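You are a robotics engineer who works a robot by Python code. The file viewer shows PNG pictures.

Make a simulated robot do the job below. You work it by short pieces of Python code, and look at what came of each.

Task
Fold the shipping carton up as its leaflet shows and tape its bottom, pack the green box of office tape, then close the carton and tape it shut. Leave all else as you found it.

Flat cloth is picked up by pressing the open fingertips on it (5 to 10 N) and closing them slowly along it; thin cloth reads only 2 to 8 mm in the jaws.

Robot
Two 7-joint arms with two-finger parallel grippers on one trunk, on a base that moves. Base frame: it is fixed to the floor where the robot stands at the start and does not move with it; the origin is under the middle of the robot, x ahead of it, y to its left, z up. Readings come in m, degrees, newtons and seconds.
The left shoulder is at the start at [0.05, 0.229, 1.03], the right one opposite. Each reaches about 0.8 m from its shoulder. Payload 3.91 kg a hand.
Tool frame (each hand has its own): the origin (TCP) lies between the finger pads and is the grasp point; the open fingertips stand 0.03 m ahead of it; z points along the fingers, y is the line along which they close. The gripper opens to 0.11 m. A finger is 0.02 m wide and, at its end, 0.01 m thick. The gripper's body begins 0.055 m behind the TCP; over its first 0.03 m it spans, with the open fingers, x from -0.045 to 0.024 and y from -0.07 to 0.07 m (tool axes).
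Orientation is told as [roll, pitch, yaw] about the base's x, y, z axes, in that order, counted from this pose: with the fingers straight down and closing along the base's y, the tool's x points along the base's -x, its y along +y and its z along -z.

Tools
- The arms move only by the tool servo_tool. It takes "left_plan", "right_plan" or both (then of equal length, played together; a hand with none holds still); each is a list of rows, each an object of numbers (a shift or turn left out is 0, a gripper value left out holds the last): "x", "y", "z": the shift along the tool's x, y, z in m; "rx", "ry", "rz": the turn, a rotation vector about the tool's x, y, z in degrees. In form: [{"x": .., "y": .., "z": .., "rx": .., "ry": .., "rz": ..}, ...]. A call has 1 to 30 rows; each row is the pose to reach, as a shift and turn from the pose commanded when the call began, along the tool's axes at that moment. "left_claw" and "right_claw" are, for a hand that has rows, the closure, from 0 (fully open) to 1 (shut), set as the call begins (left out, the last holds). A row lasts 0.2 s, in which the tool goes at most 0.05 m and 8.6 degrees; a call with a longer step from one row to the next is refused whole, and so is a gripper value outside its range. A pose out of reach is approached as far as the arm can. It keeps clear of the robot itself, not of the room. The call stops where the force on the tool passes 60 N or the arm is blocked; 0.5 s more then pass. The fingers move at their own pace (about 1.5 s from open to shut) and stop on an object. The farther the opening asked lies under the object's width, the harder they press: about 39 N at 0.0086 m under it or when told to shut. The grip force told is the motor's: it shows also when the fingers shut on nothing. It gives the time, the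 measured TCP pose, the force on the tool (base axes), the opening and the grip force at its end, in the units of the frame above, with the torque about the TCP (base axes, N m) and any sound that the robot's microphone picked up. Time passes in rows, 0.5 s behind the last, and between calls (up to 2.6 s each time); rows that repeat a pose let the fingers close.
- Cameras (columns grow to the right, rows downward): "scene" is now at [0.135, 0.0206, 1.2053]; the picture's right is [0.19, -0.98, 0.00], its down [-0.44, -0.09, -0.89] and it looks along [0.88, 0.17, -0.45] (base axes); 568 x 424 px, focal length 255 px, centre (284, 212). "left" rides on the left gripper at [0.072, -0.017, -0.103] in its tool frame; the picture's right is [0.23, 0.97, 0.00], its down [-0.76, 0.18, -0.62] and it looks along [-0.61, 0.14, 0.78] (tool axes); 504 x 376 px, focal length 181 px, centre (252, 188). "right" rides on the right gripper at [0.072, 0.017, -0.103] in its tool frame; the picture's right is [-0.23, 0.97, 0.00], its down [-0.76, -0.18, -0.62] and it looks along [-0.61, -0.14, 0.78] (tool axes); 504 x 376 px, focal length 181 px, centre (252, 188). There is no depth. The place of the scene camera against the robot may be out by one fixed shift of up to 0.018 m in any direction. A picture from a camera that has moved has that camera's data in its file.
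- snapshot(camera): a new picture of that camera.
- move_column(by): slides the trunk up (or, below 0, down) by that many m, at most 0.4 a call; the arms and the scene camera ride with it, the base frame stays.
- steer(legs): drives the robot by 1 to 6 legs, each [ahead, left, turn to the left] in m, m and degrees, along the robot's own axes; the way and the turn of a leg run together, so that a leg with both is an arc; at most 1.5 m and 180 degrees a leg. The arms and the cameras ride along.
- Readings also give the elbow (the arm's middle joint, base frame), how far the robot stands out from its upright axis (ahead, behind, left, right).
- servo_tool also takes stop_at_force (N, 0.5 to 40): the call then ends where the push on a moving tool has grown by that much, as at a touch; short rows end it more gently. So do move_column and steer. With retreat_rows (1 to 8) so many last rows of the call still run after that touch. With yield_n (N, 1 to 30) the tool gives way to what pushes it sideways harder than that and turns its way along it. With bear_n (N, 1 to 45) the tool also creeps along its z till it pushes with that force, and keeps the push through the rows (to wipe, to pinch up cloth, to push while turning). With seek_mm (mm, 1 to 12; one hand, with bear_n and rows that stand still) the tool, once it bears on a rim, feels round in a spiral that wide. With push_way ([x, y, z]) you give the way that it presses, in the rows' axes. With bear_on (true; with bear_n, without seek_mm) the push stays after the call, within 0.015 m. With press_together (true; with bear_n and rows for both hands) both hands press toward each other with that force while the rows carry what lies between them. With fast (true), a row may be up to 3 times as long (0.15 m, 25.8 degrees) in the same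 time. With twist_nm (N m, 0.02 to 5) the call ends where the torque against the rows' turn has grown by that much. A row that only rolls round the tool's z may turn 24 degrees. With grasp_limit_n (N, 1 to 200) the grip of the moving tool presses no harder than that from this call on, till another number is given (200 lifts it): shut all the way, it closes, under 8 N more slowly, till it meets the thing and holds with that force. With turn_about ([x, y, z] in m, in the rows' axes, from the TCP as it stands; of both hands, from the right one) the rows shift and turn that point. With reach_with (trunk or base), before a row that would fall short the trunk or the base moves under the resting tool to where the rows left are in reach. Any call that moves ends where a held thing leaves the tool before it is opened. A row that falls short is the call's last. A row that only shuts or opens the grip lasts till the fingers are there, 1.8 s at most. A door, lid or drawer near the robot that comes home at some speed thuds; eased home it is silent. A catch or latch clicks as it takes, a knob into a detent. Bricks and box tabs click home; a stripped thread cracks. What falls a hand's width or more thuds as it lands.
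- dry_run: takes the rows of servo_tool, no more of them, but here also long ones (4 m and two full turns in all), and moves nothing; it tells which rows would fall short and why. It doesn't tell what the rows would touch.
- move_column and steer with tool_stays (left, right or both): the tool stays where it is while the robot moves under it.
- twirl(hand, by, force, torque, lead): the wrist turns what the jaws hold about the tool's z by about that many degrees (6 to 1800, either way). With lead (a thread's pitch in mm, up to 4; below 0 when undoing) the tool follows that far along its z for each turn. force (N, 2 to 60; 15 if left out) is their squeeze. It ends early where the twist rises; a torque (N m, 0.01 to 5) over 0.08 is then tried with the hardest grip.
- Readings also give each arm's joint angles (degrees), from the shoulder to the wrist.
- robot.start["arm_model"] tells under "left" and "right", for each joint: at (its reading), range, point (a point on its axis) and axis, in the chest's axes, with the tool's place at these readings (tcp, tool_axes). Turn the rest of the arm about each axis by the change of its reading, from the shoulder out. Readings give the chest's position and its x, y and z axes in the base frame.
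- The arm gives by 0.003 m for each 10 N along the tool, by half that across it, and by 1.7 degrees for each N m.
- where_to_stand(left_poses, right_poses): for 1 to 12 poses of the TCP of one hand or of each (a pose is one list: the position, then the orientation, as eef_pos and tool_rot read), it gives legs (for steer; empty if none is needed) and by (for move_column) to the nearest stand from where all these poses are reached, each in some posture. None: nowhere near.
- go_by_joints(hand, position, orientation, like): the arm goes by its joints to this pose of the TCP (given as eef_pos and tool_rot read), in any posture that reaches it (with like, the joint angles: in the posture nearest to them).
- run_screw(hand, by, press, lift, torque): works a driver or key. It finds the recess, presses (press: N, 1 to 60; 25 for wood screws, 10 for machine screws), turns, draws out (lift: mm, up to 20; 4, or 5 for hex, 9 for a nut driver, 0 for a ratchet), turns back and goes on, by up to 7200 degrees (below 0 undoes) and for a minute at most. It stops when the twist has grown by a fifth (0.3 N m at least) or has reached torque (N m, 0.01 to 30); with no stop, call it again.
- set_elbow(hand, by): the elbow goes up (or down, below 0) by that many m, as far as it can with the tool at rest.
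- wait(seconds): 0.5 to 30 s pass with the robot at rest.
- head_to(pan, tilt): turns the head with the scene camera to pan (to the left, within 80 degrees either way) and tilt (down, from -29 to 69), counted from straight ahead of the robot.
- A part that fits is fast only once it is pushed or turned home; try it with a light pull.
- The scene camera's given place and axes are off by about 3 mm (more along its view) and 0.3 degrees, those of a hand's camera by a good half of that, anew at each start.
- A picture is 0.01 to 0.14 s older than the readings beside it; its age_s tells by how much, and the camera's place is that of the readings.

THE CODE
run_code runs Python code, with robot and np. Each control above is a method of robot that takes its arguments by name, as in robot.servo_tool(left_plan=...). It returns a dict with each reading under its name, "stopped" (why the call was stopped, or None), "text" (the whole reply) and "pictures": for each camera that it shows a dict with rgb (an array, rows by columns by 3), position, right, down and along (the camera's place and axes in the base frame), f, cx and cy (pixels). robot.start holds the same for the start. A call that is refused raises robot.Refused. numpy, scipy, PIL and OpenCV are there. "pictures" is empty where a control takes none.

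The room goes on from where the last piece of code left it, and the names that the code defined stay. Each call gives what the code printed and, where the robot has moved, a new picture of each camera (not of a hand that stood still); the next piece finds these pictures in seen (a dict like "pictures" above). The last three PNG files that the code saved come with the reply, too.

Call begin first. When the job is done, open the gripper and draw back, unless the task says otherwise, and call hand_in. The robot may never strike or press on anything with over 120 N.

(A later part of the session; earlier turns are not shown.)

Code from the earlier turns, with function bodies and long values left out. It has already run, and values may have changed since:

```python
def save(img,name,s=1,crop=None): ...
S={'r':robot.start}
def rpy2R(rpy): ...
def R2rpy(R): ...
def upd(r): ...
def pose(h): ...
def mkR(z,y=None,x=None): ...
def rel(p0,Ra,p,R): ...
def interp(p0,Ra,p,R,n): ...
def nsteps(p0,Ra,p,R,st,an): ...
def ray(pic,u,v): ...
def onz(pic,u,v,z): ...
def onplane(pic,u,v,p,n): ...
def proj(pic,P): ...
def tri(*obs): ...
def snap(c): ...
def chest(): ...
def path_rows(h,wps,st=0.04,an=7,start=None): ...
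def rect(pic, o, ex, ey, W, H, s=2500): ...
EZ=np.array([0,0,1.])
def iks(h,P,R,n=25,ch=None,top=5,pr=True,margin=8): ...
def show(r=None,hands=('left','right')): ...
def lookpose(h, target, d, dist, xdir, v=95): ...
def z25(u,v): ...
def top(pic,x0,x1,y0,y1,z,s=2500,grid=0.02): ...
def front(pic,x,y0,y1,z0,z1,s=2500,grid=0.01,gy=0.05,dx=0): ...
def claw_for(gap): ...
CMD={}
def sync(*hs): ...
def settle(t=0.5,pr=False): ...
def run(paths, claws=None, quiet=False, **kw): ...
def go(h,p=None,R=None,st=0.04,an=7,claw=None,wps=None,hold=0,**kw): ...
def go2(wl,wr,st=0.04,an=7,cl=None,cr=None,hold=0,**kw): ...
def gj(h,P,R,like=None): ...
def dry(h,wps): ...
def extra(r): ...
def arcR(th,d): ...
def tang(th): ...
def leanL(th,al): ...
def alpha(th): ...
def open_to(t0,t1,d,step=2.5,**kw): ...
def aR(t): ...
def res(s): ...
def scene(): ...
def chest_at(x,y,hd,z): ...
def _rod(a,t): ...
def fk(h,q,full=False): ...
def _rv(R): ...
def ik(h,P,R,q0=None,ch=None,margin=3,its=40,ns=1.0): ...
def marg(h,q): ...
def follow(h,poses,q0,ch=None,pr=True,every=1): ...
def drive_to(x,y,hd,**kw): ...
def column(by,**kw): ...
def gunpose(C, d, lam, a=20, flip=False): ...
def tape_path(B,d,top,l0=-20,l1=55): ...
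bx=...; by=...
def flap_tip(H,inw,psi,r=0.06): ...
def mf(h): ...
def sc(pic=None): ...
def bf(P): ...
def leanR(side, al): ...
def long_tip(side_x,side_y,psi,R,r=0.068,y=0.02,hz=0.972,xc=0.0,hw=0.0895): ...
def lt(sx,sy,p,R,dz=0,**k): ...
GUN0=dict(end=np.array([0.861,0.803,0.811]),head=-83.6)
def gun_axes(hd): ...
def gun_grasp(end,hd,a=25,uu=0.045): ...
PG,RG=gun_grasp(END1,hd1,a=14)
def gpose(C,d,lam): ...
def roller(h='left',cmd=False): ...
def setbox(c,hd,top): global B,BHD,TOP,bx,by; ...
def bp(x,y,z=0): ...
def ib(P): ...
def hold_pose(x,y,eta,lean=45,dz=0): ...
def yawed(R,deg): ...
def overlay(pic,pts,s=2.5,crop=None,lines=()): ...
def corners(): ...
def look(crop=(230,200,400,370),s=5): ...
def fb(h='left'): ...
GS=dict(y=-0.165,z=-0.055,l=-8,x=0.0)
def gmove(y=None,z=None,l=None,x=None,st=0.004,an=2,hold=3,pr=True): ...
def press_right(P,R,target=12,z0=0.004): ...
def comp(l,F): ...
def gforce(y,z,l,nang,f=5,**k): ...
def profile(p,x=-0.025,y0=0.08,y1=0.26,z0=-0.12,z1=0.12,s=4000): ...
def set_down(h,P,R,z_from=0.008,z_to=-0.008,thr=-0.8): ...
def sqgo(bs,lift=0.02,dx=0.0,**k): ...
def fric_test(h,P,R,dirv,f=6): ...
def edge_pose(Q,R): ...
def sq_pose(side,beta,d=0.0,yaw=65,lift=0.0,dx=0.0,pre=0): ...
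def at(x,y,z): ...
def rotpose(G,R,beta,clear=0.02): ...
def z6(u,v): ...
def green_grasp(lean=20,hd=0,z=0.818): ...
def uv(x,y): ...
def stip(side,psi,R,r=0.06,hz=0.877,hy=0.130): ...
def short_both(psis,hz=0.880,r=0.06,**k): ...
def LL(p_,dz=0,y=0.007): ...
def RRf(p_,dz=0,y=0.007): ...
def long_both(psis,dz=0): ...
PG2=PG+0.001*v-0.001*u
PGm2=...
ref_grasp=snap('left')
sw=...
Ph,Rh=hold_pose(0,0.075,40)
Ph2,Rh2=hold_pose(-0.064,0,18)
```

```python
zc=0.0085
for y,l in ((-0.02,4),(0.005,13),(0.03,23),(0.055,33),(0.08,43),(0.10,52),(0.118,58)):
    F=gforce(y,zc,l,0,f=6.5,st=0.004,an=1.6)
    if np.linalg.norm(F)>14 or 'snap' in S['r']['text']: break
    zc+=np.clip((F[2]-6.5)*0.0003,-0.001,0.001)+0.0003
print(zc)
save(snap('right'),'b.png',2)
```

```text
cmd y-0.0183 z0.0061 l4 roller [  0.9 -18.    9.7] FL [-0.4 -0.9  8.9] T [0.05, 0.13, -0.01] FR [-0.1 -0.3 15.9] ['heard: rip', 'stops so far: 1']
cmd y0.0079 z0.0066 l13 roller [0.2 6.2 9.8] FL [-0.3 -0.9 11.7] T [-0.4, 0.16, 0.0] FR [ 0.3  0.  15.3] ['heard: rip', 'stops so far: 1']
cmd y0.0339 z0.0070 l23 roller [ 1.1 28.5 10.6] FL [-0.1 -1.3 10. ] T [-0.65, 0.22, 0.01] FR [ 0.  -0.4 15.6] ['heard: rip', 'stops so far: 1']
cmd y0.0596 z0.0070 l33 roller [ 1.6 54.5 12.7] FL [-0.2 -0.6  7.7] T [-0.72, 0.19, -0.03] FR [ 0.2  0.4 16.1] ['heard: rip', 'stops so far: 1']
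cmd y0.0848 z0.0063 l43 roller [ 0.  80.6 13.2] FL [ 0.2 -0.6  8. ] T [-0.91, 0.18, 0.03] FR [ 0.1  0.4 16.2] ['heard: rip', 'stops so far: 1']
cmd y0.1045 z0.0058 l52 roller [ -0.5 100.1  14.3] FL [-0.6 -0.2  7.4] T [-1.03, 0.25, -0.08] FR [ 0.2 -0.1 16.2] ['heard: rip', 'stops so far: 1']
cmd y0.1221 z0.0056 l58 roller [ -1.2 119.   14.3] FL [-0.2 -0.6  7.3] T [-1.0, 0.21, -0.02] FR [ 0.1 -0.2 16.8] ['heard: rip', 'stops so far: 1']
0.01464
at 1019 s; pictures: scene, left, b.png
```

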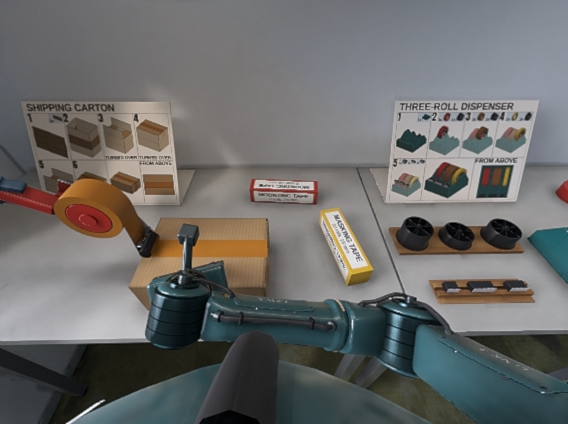

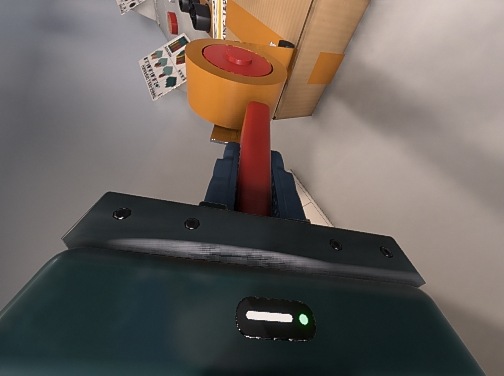

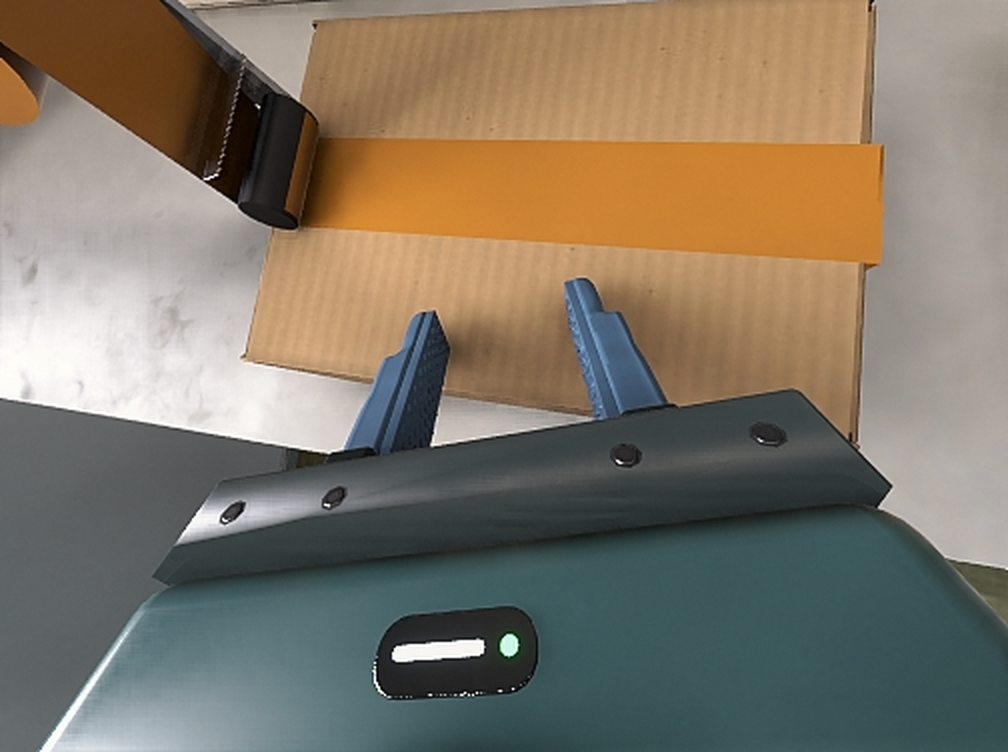

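```python
pr_=snap('right')
for px in((314,22),(243,357),(876,2),(857,440),(880,146),(880,264),(320,140),(305,229)):
    print(px,np.round(ib(onplane(pr_,px[0]/2,px[1]/2,B,EZ)),4))
for y,z,na in ((0.126,0.0138,0),(0.131,0.0135,0),(0.135,0.0128,20),(0.139,0.010,40),(0.1425,0.005,60),(0.1445,-0.001,80),(0.145,-0.008,90)):
    F=gforce(y,z,58,na,f=4.8,st=0.002)
    if np.linalg.norm(F)>10 or 'snap' in S['r']['text']: break
save(snap('left'),'a.png',3,crop=(200,0,400,150))
```

```text
(314, 22) [0.0912 0.1333 0.    ]
(243, 357) [-0.0913  0.1301  0.    ]
(876, 2) [ 0.0878 -0.1253  0.    ]
(857, 440) [-0.088  -0.1285  0.    ]
(880, 146) [ 0.0252 -0.1299  0.    ]
(880, 264) [-0.0221 -0.1322  0.    ]
(320, 140) [0.0232 0.114  0.    ]
(305, 229) [-0.0244  0.1115  0.    ]
cmd y0.1292 z0.0074 l58 roller [  0.9 126.2  13.8] FL [0.3 0.3 7.4] T [-0.95, 0.09, 0.07] FR [ 0.1 -0.1 16.4] ['stops so far: 1']
cmd y0.1342 z0.0071 l58 roller [ -1.2 137.7   6.9] FL [-0.2  4.6  7.4] T [-0.17, 0.05, 0.05] FR [ 0.1  0.  16.2] ['stops so far: 1']
cmd y0.1370 z0.0074 l58 roller [ -1.6 138.2   6.8] FL [0.3 2.2 4.6] T [-0.03, -0.01, 0.02] FR [ 0.2 -0.2 16.4] ['stops so far: 1']
cmd y0.1395 z0.0063 l58 roller [ -0.2 144.5   2.4] FL [-0.1  1.1  0.5] T [0.61, -0.02, 0.02] FR [-0.1 -0.  16.4] ['stops so far: 1']
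cmd y0.1415 z0.0034 l58 roller [ -0.8 142.5   1.7] FL [-0.1  1.3  0.3] T [0.63, -0.06, 0.01] FR [-0.1 -0.2 16.8] ['stops so far: 1']
cmd y0.1421 z-0.0003 l58 roller [ -0.  144.7  -4.4] FL [ 0.2  2.1 -0.2] T [0.77, -0.12, 0.04] FR [-0.  -0.1 16.8] ['stops so far: 1']
cmd y0.1420 z-0.0062 l58 roller [  0.3 145.   -9.7] FL [ 0.   1.1 -0.1] T [0.77, -0.08, 0.09] FR [ 0.2  0.1 17.1] ['stops so far: 1']
at 1028 s; pictures: scene, left, a.png
```

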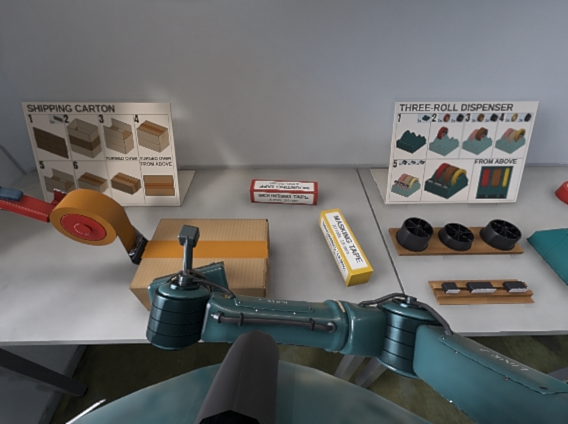

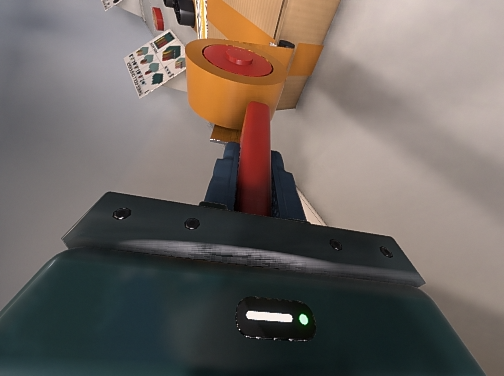

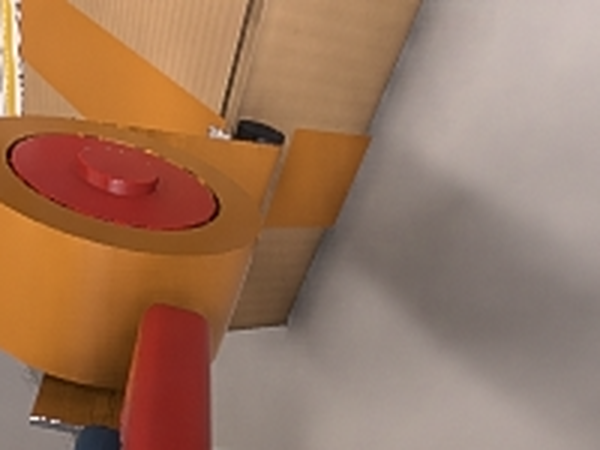

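```python
F=gmove(y=0.1400,z=-0.0075,st=0.002,hold=4)
for k in range(3):
    if F[1]<3.8: F=gmove(y=GS['y']-0.0012,z=GS['z']-0.001,st=0.002,hold=4)
z=GS['z']
while z>-0.048:
    z=max(z-0.010,-0.049)
    F=gmove(y=GS['y']+np.clip((F[1]-4.5)*0.0004,-0.001,0.001),z=z,st=0.003)
    if np.linalg.norm(F)>10 or 'snap' in S['r']['text']: break
save(snap('left'),'a.png',3,crop=(200,0,400,150))
save(scene(),'b.png',5,crop=(70,200,220,330))
```

```text
cmd y0.1400 z-0.0075 l58 roller [ -0.4 144.  -12.5] FL [-0.2  3.3 -0.2] T [0.98, -0.07, 0.02] FR [-0.3 -0.3 16.6] ['stops so far: 1']
cmd y0.1388 z-0.0085 l58 roller [ -0.1 144.2 -13.5] FL [ 0.1  3.6 -0.2] T [1.0, -0.15, 0.06] FR [-0.1 -0.4 16.8] ['heard: rip', 'stops so far: 1']
cmd y0.1376 z-0.0095 l58 roller [ -1.2 144.9 -15.9] FL [-0.3  4.6  0.2] T [1.16, -0.07, 0.01] FR [-0.3 -0.1 16.9] ['stops so far: 1']
cmd y0.1376 z-0.0195 l58 roller [  0.2 143.7 -25.1] FL [0.2 4.6 0.3] T [1.19, -0.16, 0.11] FR [-0.3 -0.1 16.9] ['heard: rip', 'stops so far: 1']
cmd y0.1377 z-0.0295 l58 roller [  0.4 145.  -32.4] FL [-0.1  4.4  0.3] T [1.09, -0.14, 0.08] FR [-0.1 -0.  16.9] ['stops so far: 1']
cmd y0.1376 z-0.0395 l58 roller [  0.3 144.1 -43.8] FL [0.  4.1 0.3] T [1.07, -0.11, 0.06] FR [ 0.  -0.2 16.6] ['heard: rip', 'stops so far: 1']
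cmd y0.1375 z-0.0490 l58 roller [  0.2 142.9 -54.9] FL [0.  4.5 0.4] T [1.07, -0.15, 0.06] FR [ 0.1  0.1 16.6] ['heard: snap, rip', 'stops so far: 1']
at 1038 s; pictures: scene, left, a.png, b.png
```

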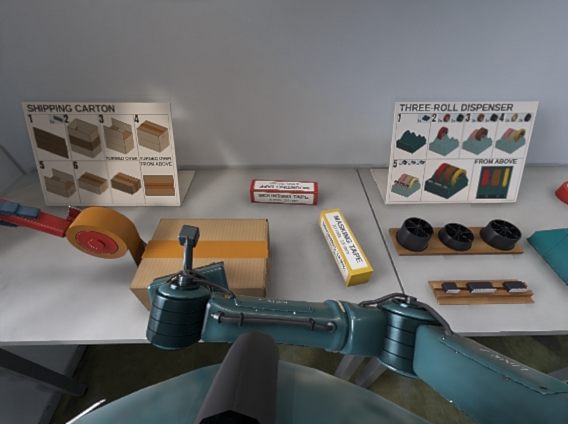

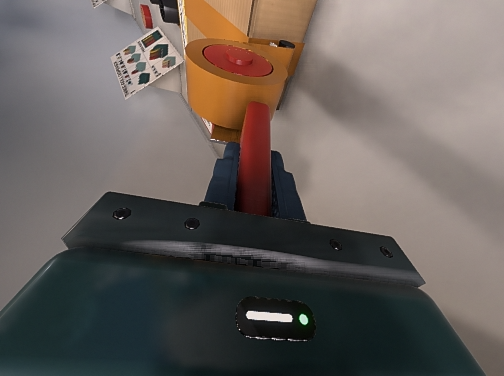

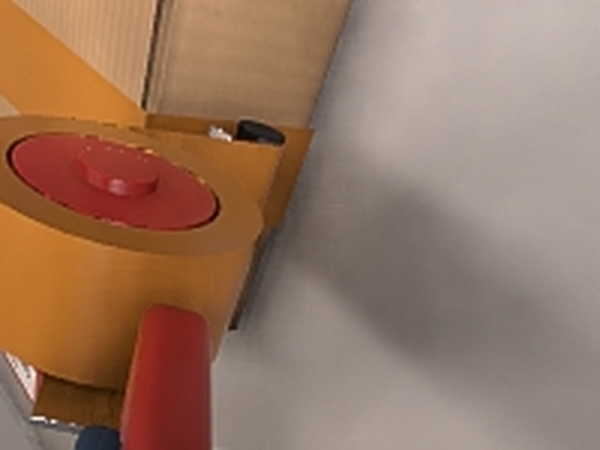

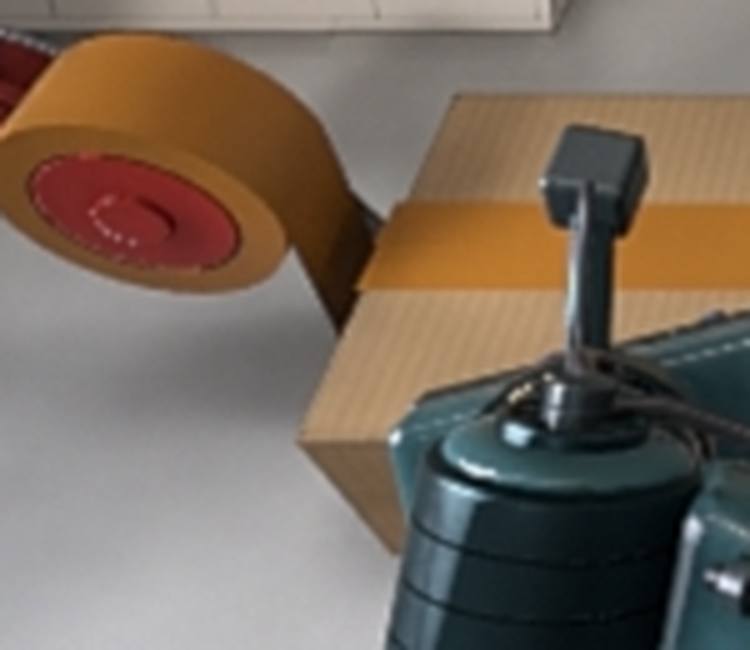

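```python
F=fb(); cut=False
for l in (54,50,47,44,42,40,38,36):
    rz=ib(roller())[2]
    F=gmove(y=GS['y']+np.clip((F[1]-4.2)*0.0005,-0.001,0.001)-0.0002,z=GS['z']+np.clip((-0.0555-rz)*0.5,-0.001,0.001),l=l,st=0.002,an=1.5)
    if 'snap' in S['r']['text']: cut=True; break
    if np.linalg.norm(F)>9: break
print(cut)
save(snap('left'),'a.png',3,crop=(200,0,400,150))
save(scene(),'b.png',5,crop=(70,200,220,330))
```

```text
cmd y0.1374 z-0.0493 l54 roller [ -0.2 143.6 -53.8] FL [ 0.3  3.2 -0.5] T [1.07, -0.13, 0.12] FR [-0.3 -0.2 16.7] ['stops so far: 1']
cmd y0.1367 z-0.0501 l50 roller [ -0.9 143.6 -53.8] FL [ 0.4  3.9 -0.1] T [1.15, -0.14, 0.12] FR [-0.1 -0.1 17.2] ['stops so far: 1']
cmd y0.1364 z-0.0510 l47 roller [ -1.1 143.2 -56. ] FL [0.1 3.7 0.5] T [1.18, -0.13, 0.08] FR [-0.1  0.1 16.8] ['stops so far: 1']
cmd y0.1359 z-0.0507 l44 roller [ -1.4 143.4 -56.5] FL [ 0.3  3.8 -0.3] T [1.22, -0.15, 0.05] FR [-0.1 -0.  16.9] ['stops so far: 1']
cmd y0.1355 z-0.0502 l42 roller [ -0.1 144.8 -55. ] FL [-0.4  3.6 -0.9] T [1.3, -0.03, 0.05] FR [-0.2 -0.4 16.9] ['heard: snap', 'stops so far: 1']
True
at 1044 s; pictures: scene, left, a.png, b.png
```

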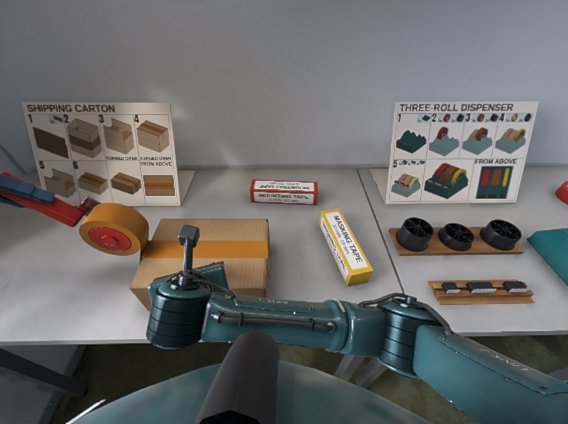

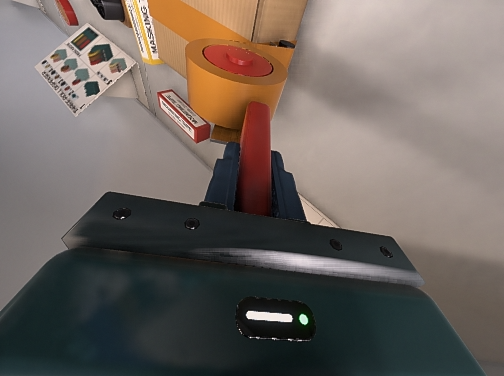

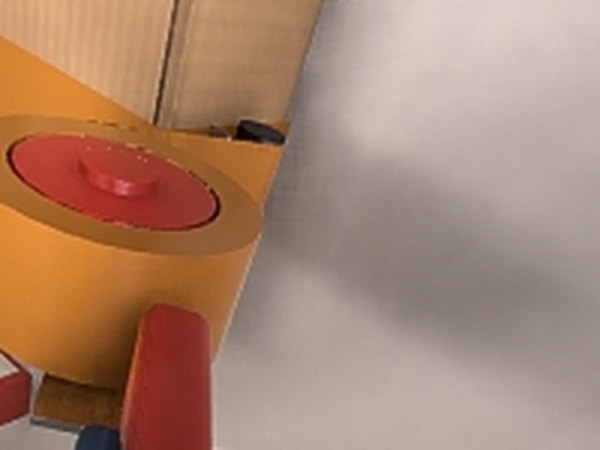

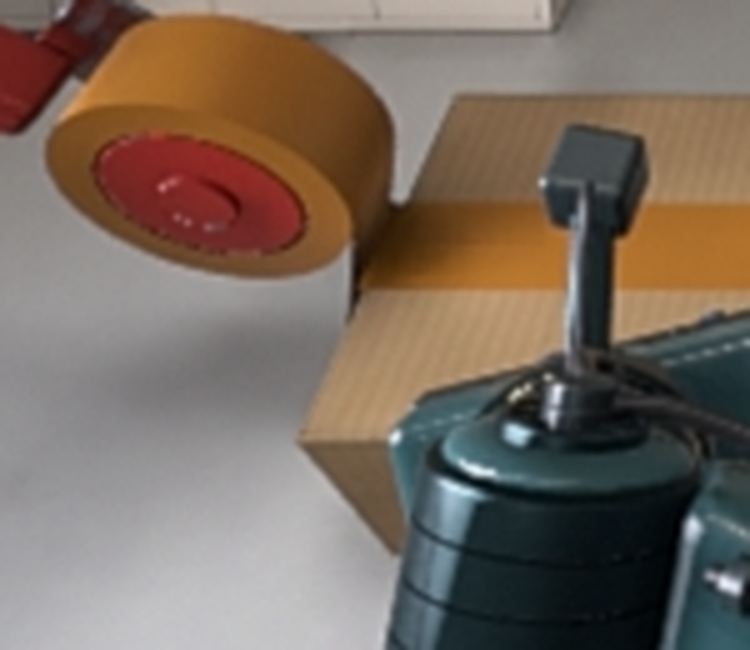

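```python
gmove(y=0.160,z=-0.050,st=0.004)
gmove(y=0.20,z=-0.045,st=0.006)
save(snap('left'),'a.png',3,crop=(170,0,420,180))
gmove(y=0.25,z=-0.02,l=55,st=0.01,an=3)
save(snap('left'),'b.png',3,crop=(170,0,420,180))
save(scene(),'c.png',3,crop=(20,170,320,330))
```

```text
cmd y0.1600 z-0.0500 l42 roller [ -0.8 159.6 -50.1] FL [0.1 0.4 0.3] T [0.41, -0.03, 0.0] FR [-0.1 -0.  17.1] ['stops so far: 1']
cmd y0.2000 z-0.0450 l42 roller [  0.3 200.9 -46.4] FL [-0.3  0.4 -0.4] T [0.44, -0.02, 0.0] FR [-0.   0.3 16.9] ['stops so far: 1']
t 1049.9 stopped: None ['left hand out of reach, approached as far as the arm can: row 6 (row 6: the arm is stretched; short by 0.017 m and 2.0 degrees)', 'stops so far: 1']
  left [0.8444, 0.6224, 1.0336] [-52.9, -8.9, 4.0] F [0.3, -0.6, -4.1] T [0.42, -0.02, 0.01] gap 0.0219 gf 39.1 q [81, 57, -78, 7, 132, -113, -35] elb [0.6129, 0.5528, 1.1733]
cmd y0.2500 z-0.0200 l55 roller [ -0.9 242.6 -26.6] FL [ 0.4 -0.6 -0.1] T [0.42, -0.02, 0.01] FR [-0.1  0.7 17.6] ['left hand out of reach, approached as far as the arm can: row 6 (row 6: the arm is stretched; short by 0.017 m and 2.0 degrees)', 'stops so far: 1']
at 1050 s; pictures: scene, left, a.png, b.png, c.png
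```

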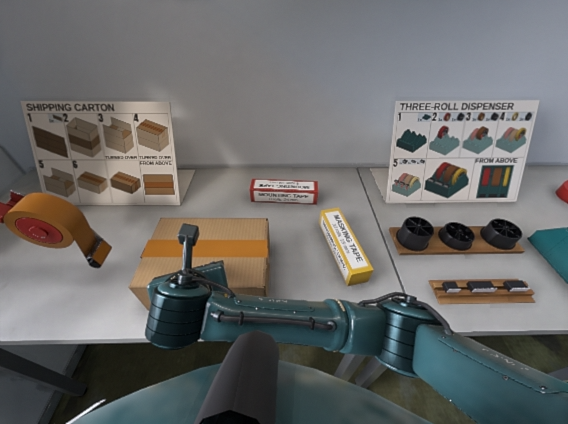

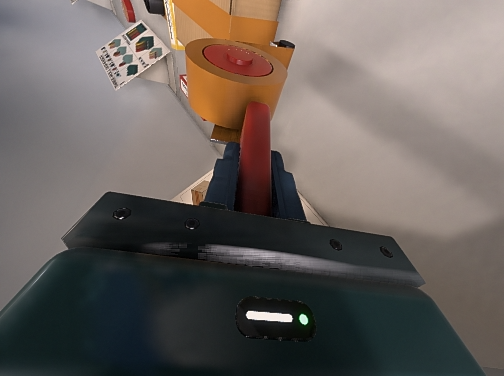

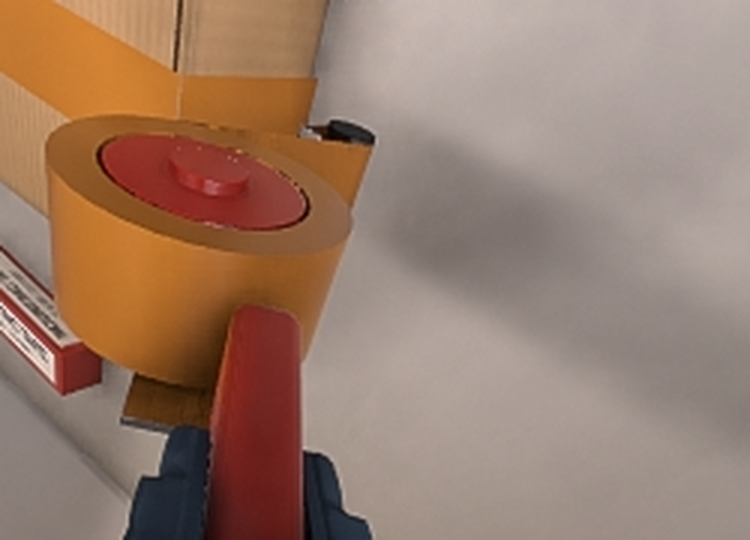

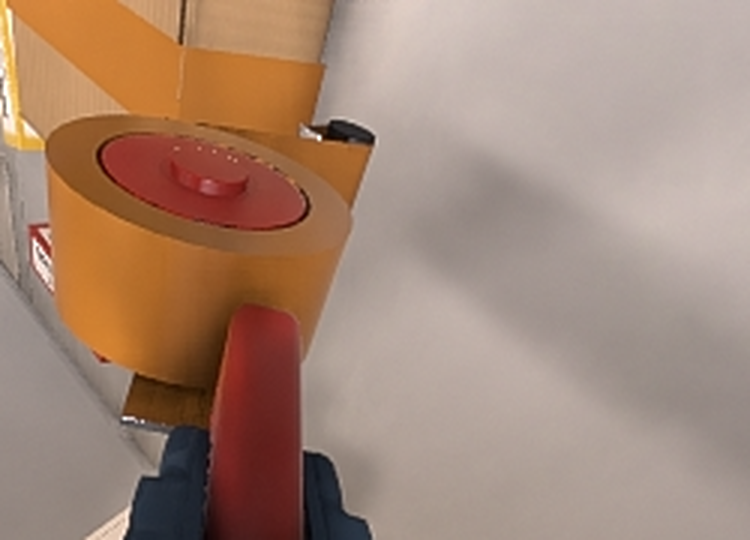

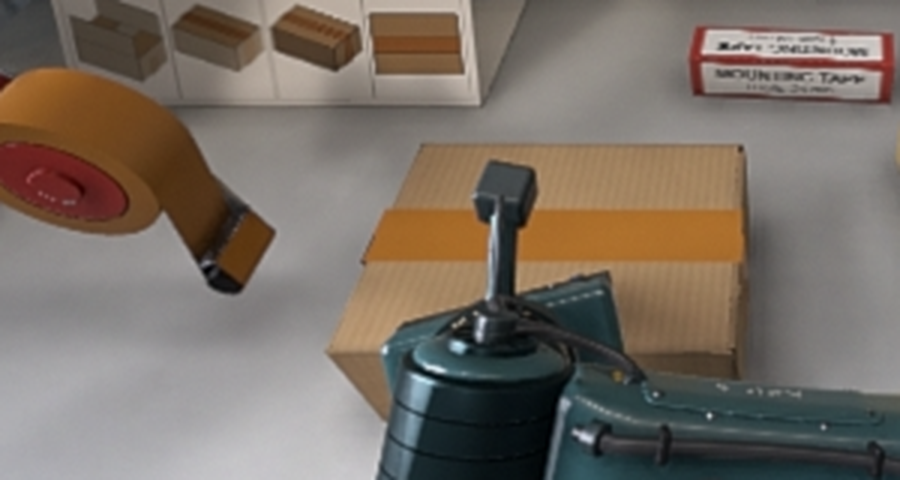

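```python
go('left',wps=[gpose(bp(0,0.23,0.02),by,35),gpose(bp(0,0.28,0.08),by,5)],st=0.015,an=3,hold=2)
go('right',Ph2+[0,0,0.05],Rh2,st=0.006,hold=2)
save(snap('right'),'a.png',2)
wr=[(bp(-0.05,-0.10,0.14),rpy2R([0,20,170])),(bp(0,-0.24,0.14),rpy2R([0,0,120])),(bp(0,-0.25,0.08),leanR(-1,35))]
o=follow('right',path_rows('right',wr,0.04,12,CMD['right']),S['r']['right_joint angles'],every=3)
dry('right',wr)
```

```text
t 1054.9 stopped: None ['left_mean force: [0.04, 0.28, -4.16]', 'right_mean force: [0.2, -0.29, 16.99]', 'stops so far: 1']
  left [0.8303, 0.4777, 1.2162] [-5.6, -13.9, -5.7] F [0.2, -0.8, -4.7] T [0.15, -0.02, 0.0] gap 0.0219 gf 38.9 q [101, 69, -67, 87, 93, -109, 20] elb [0.5587, 0.5942, 1.2323]
   off cmd left [2.3 2.1 1.8]
t 1057.5 stopped: None ['left_mean force: [0.16, 0.2, -4.03]', 'right_mean force: [-0.1, -0.32, 0.02]', 'stops so far: 1']
  right [0.7155, 0.2125, 0.9596] [0.0, 45.1, -169.1] F [0.2, -0.1, -0.6] T [0.03, 0.01, 0.03] gap 0.0504 gf 0.2 q [44, -8, -77, 104, 2, -99, -116] elb [0.5634, -0.091, 0.9828]
   off cmd right [-0.5  2.4 -2.3]
   [ 71  -3 -88 105  36 -99 -90] m16 e0 a0 elb [ 0.64 -0.13  1.1 ] wr [0.61 0.17 1.14]
   [ 89  10 -87 103  73 -96 -76] m19 e0 a0 elb [ 0.64 -0.2   1.19] wr [0.69 0.1  1.21]
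   [ 92  24 -89  99  88 -92 -62] m23 e0 a0 elb [ 0.62 -0.27  1.21] wr [0.75 0.   1.21]
   [ 83  35 -83  99  93 -83 -50] m32 e0 a0 elb [ 0.58 -0.32  1.17] wr [ 0.77 -0.08  1.19]
   [ 65  44 -71 102  95 -66 -40] m42 e0 a0 elb [ 0.53 -0.36  1.11] wr [ 0.75 -0.15  1.12]
every row is in reach
at 1058 s; pictures: scene, right, left, a.png
```

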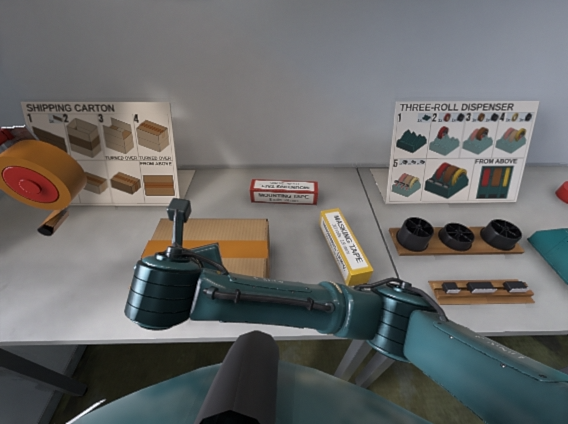

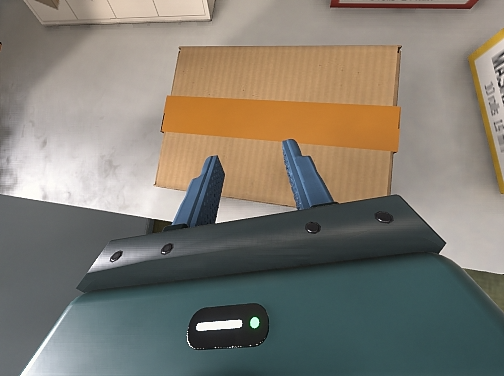

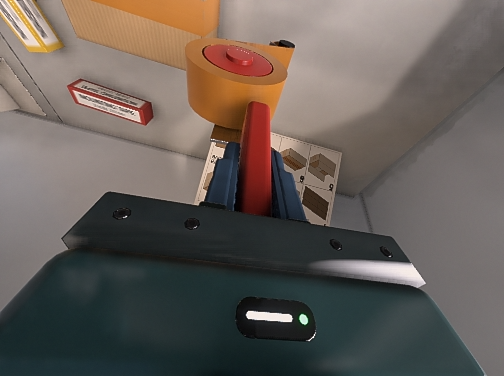

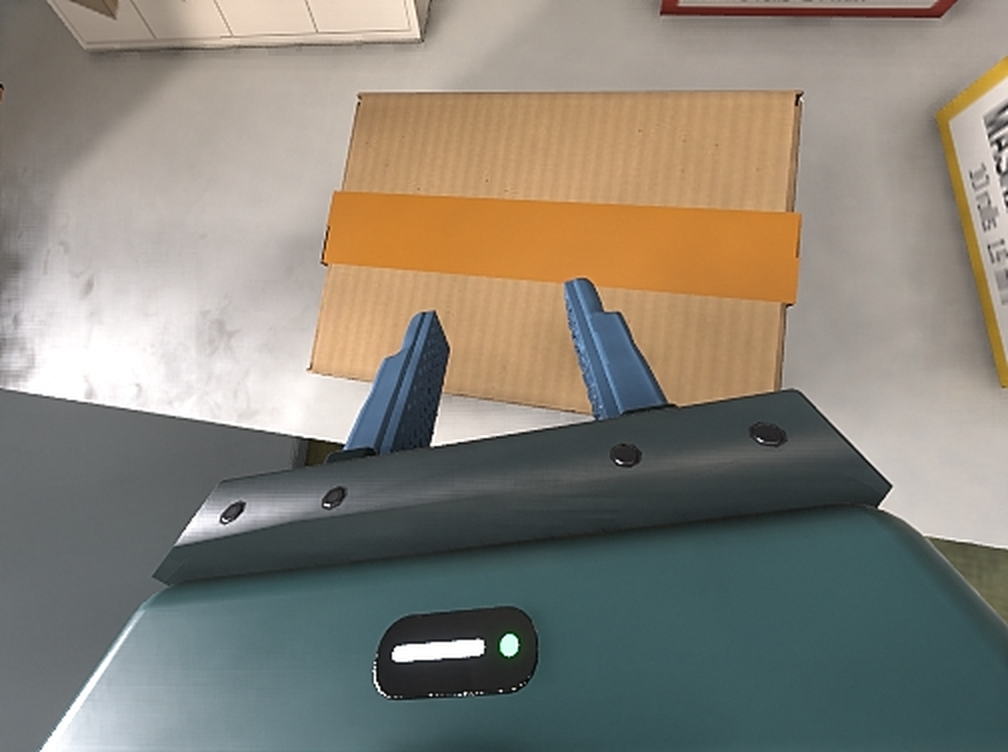

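```python
wr[-1]=(bp(0,-0.215,0.06),leanR(-1,15))
go('right',wps=wr,st=0.025,an=6,hold=3,claw=claw_for(0.09))
pr_=snap('right')
save(pr_,'a.png',2)
save(rect(pr_,bp(0.10,-0.133,0.01),-bx,-EZ,0.20,0.125,4000),'b.png')
```

```text
t 1062.6 stopped: None ['left_mean force: [-0.06, -0.19, -3.82]', 'right_mean force: [0.11, -0.17, -0.07]', 'stops so far: 1']
  right [0.7685, -0.0066, 0.944] [0.0, -15.1, 82.8] F [0.5, -0.4, -0.1] T [0.01, 0.03, 0.0] gap 0.0904 gf 0.1 q [66, 29, -72, 97, 77, -85, -26] elb [0.583, -0.2911, 1.0929]
   off cmd right [ 0.7  1.7 -1. ]
at 1063 s; pictures: scene, right, a.png, b.png
```

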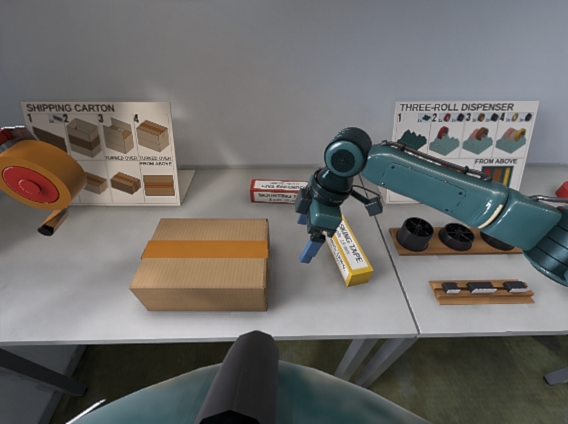

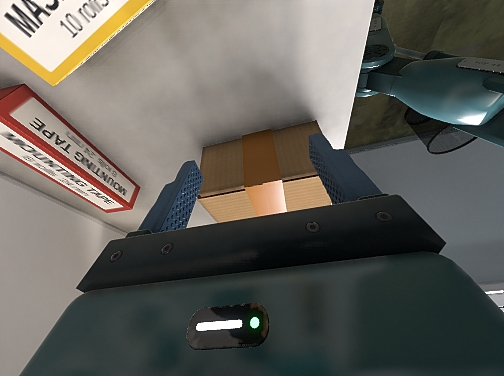

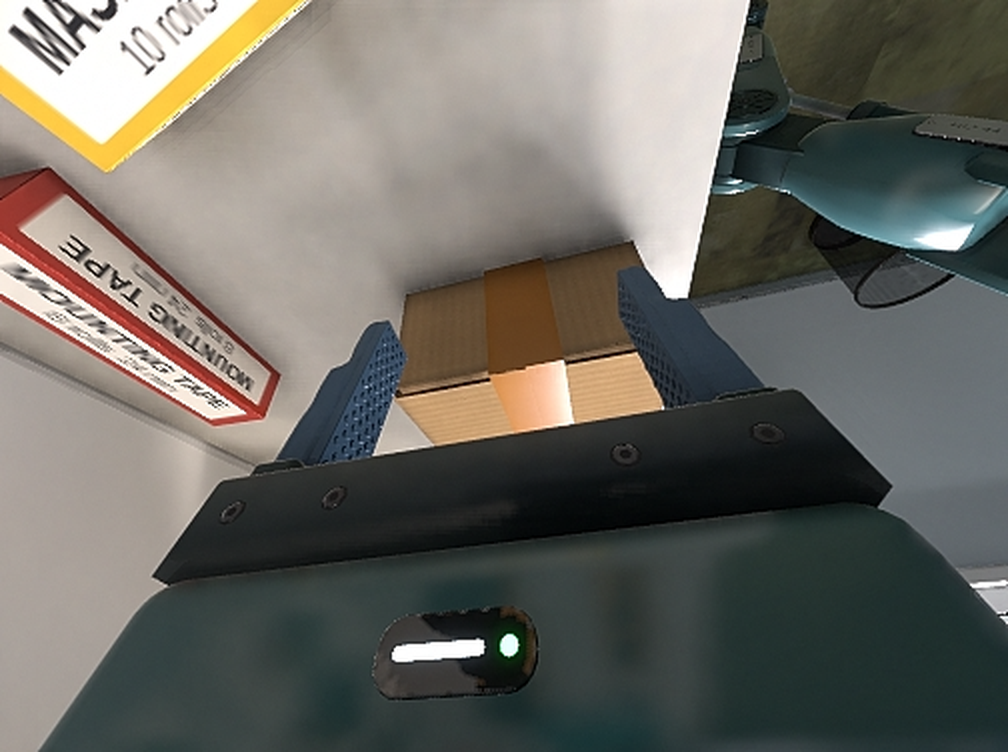

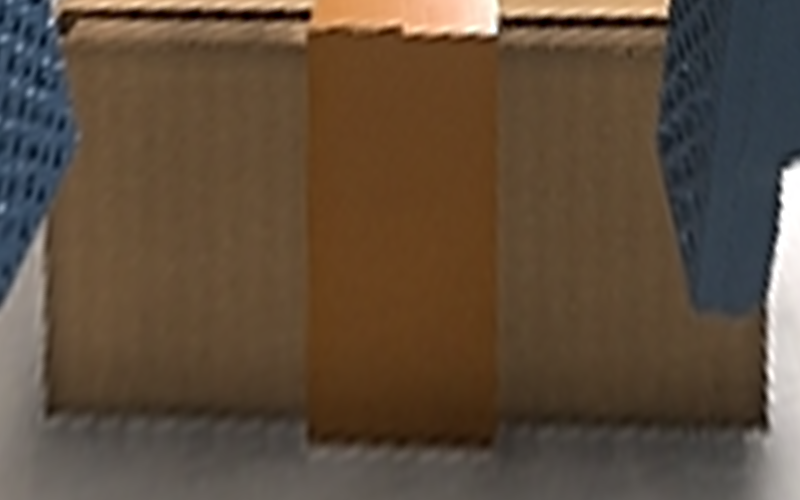

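```python
go('right',bp(-0.05,-0.36,0.20),leanR(-1,10),st=0.025,quiet=True)
column(1.25-S['r']['chest position'][2])
drive_to(0.31,0.26,-7)
show(); print(roller())
back=[gpose([0.80,0.58,0.95],by,0),sw[3],sw[2],sw[1],sw[0],(PG2+[0,0,0.10],RG),(PG2+[0,0,0.03],RG)]
o=follow('left',path_rows('left',back,0.04,12,CMD['left']),S['r']['left_joint angles'],every=3)
dry('left',back)
```

```text
chest [0.3205, 0.1075, 1.2517] None ['stops so far: 1']
base [0.3116, 0.26, -7.1] [0.3114, 0.2599, 1.2487] None ['stops so far: 1']
t 1069.4 stopped: None ['left_mean force: [0.15, 0.37, -4.07]', 'right_mean force: [-0.08, -0.08, 0.04]', 'stops so far: 1']
  left [0.8187, 0.6308, 1.2657] [-5.6, -13.8, -5.5] F [-0.2, -0.3, -4.9] T [0.12, 0.04, 0.0] gap 0.0219 gf 39.3 q [102, 70, -68, 87, 94, -109, 20] elb [0.5441, 0.7501, 1.2844]
  right [0.6942, 0.0083, 1.1345] [0.2, -10.1, 83.1] F [0.6, 0.0, 0.0] T [0.04, 0.03, 0.03] gap 0.0904 gf 0.0 q [76, 52, -59, 114, 96, -103, -30] elb [0.499, -0.2333, 1.2134]
[0.8195 0.6357 1.0162]
   [ 101   71  -70   95   94 -105   26] m9 e0 a0 elb [0.54 0.75 1.28] wr [0.77 0.62 1.43]
   [  97   70  -73  106   93 -101   24] m13 e0 a0 elb [0.55 0.75 1.27] wr [0.75 0.56 1.38]
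   [  97   70  -74  102   96 -105  -14] m9 e0 a0 elb [0.55 0.75 1.27] wr [0.77 0.58 1.38]
   [  99   68  -77  100   97 -110  -50] m4 e0 a0 elb [0.55 0.74 1.27] wr [0.78 0.58 1.38]
   [ 100   69  -78  101   96 -109  -84] m5 e0 a0 elb [0.55 0.75 1.27] wr [0.77 0.58 1.38]
   [  99   70  -77  103   95 -108 -118] m7 e0 a0 elb [0.54 0.75 1.27] wr [0.77 0.58 1.38]
   [  90   82  -74  119   82  -89 -132] m25 e0 a0 elb [0.49 0.78 1.25] wr [0.71 0.59 1.33]
   [  66   99  -76  135   42  -50 -116] m9 e0 a0 elb [0.4  0.79 1.26] wr [0.63 0.6  1.21]
   [ 42  92 -90 129 -36 -53 -59] m15 e0 a0 elb [0.43 0.79 1.24] wr [0.58 0.6  1.05]
   [ 18  75 -81 108 -58 -62 -44] m35 e0 a0 elb [0.46 0.77 1.15] wr [0.56 0.61 0.92]
   [ 14  69 -78 101 -62 -61 -41] m43 e0 a0 elb [0.46 0.76 1.13] wr [0.56 0.61 0.89]
every row is in reach
at 1069 s; pictures: scene, right, left
```

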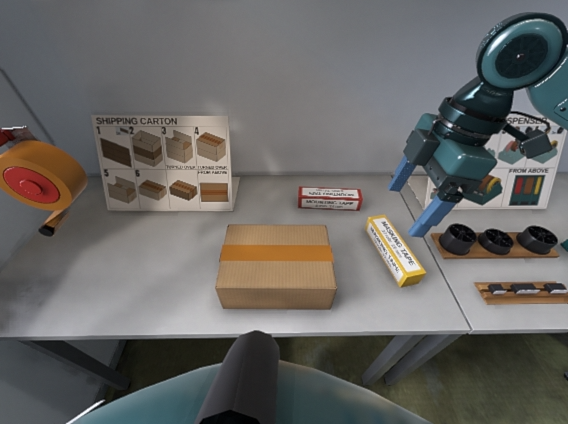

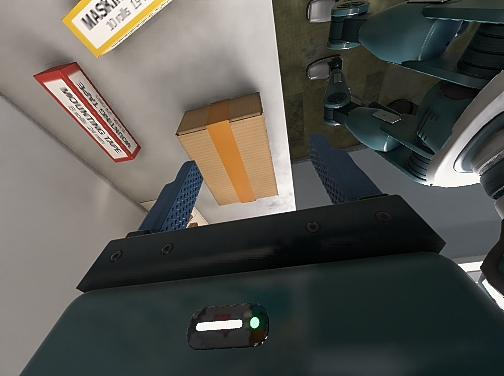

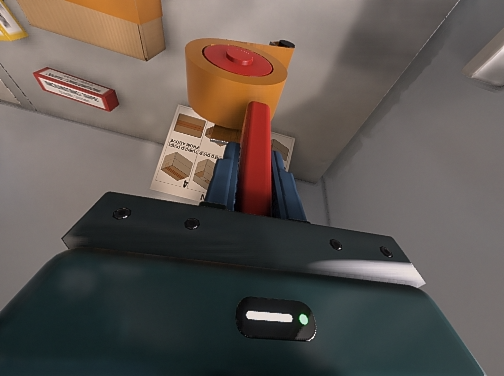

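```python
go('left',wps=back[:3],st=0.02,an=6)
go('left',wps=back[3:6],st=0.02,an=4,hold=2)
go('left',*back[6],st=0.01,hold=4)
now=snap('left')
save(np.hstack([ref_grasp['rgb'][20:220,160:340],now['rgb'][20:220,160:340]]),'a.png',3)
```

```text
t 1078.2 stopped: None ['stops so far: 1']
  left [0.7782, 0.581, 1.1924] [-0.1, 5.0, -169.8] F [-0.5, -0.4, -3.8] T [-0.1, 0.14, 0.0] gap 0.0219 gf 39.3 q [92, 70, -69, 104, 93, -110, -129] elb [0.5452, 0.7495, 1.2655]
   off cmd left [-1.8  1.   2.4]
t 1084.0 stopped: None ['left_mean force: [0.36, 0.03, -4.16]', 'right_mean force: [0.04, 0.03, -0.03]', 'stops so far: 1']
  left [0.7455, 0.6137, 0.9142] [0.5, 75.4, -176.6] F [0.1, -0.9, -4.2] T [-0.11, 0.54, 0.01] gap 0.0219 gf 38.7 q [54, 79, -119, 115, -52, -67, -42] elb [0.4861, 0.7738, 1.2017]
   off cmd left [-2.4 -1.4  1.2]
t 1086.3 stopped: None ['left_mean force: [0.03, -0.05, -4.23]', 'right_mean force: [-0.08, 0.13, -0.08]', 'stops so far: 1']
  left [0.7465, 0.6154, 0.8458] [0.1, 75.5, -177.2] F [0.8, 0.0, -3.4] T [-0.11, 0.57, -0.03] gap 0.0219 gf 39.0 q [49, 67, -122, 101, -54, -72, -33] elb [0.5183, 0.7459, 1.1543]
   off cmd left [-1.4  0.3  2.8]
at 1086 s; pictures: scene, left, a.png
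```

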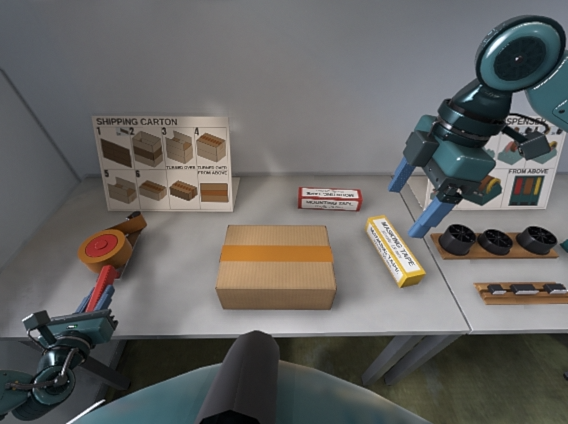

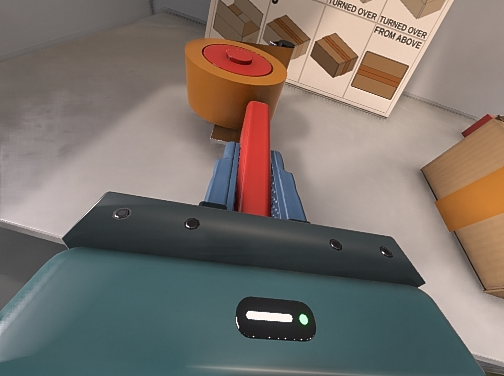

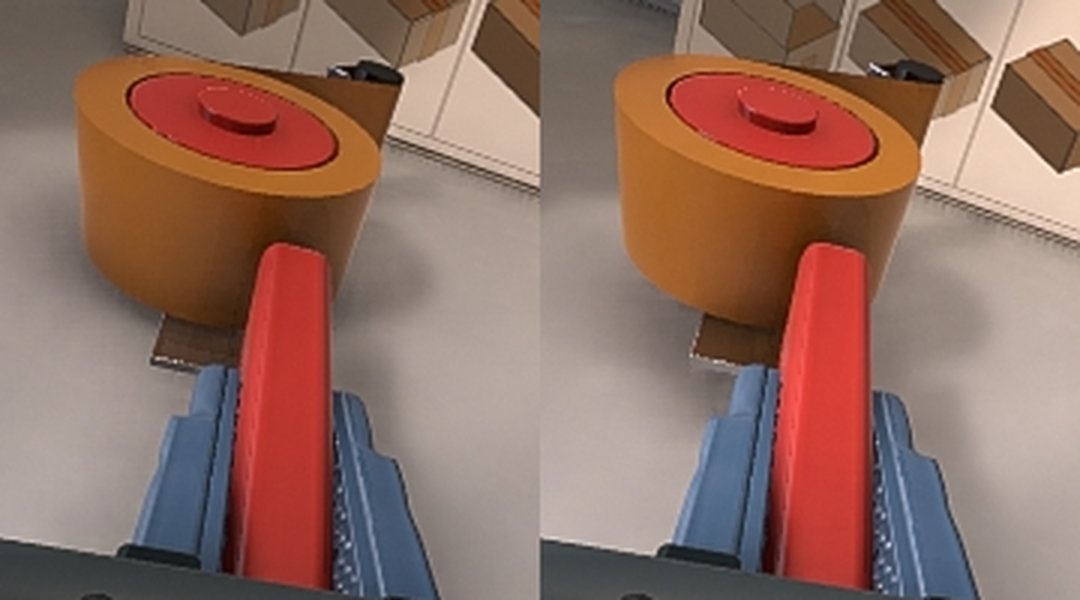

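```python
ok=set_down('left',PG2,RG,z_from=0.008,z_to=-0.008,thr=-0.8)
print(ok,pose('left')[0],PGm2)
if ok and abs(pose('left')[0][2]-PGm2[2])<0.004:
    go('left',claw=claw_for(0.06),hold=7)
    P=CMD['left'][0]
    go('left',wps=[(P+[0,0,0.004],RG),(P-0.07*RG[:,2]+[0,0,0.004],RG),(P-0.07*RG[:,2]+[0,0,0.07],RG)],st=0.01,hold=2)
    p=scene(); save(top(p,0.66,1.06,0.48,0.76,0.815,s=2200),'b.png')
print('GUN0',GUN0)
```

```text
0.006 [-0.02 -0.19 -3.94] [-0.1, 0.52, -0.02] [0.7472 0.6158 0.8203]
0.004 [ 0.19 -0.17 -4.14] [-0.08, 0.54, 0.0] [0.7478 0.6155 0.8184]
0.002 [ 0.07  0.11 -4.18] [-0.15, 0.49, 0.02] [0.7473 0.6155 0.8164]
0.0 [ 0.26  0.24 -4.01] [-0.11, 0.53, -0.01] [0.7476 0.6158 0.8135]
-0.002 [ 0.16  0.15 -3.66] [-0.12, 0.46, 0.03] [0.7469 0.6156 0.8122]
-0.004 [ 0.36  0.07 -1.38] [-0.11, 0.36, 0.03] [0.7475 0.6152 0.8119]
-0.006 [-0.31 -0.24  3.04] [-0.09, 0.07, -0.03] [0.7477 0.6163 0.8114]
True [0.7477 0.6163 0.8114] [0.747  0.6149 0.8119]
t 1100.6 stopped: None ['left_mean force: [-0.06, 0.01, 0.02]', 'right_mean force: [-0.14, -0.06, -0.05]', 'stops so far: 1']
  left [0.7475, 0.6161, 0.8105] [0.8, 75.9, -176.4] F [0.4, 0.4, 0.9] T [0.0, 0.03, -0.02] gap 0.0601 gf 0.0 q [45, 61, -121, 93, -54, -74, -29] elb [0.5286, 0.7294, 1.1289]
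   off cmd left [-0.4  1.   3.5]
t 1104.3 stopped: None ['left_mean force: [-0.03, -0.52, -0.14]', 'right_mean force: [0.07, -0.21, 0.16]', 'stops so far: 1']
  left [0.679, 0.6111, 0.8964] [0.8, 75.9, -176.4] F [-1.1, 1.2, 0.0] T [-0.03, 0.01, 0.0] gap 0.0601 gf 0.0 q [44, 79, -121, 118, -60, -77, -39] elb [0.4741, 0.7734, 1.1915]
   off cmd left [-1.1 -0.8  2.5]
GUN0 {'end': array([0.861, 0.803, 0.811]), 'head': -83.6}
at 1104 s; pictures: scene, left, b.png
```

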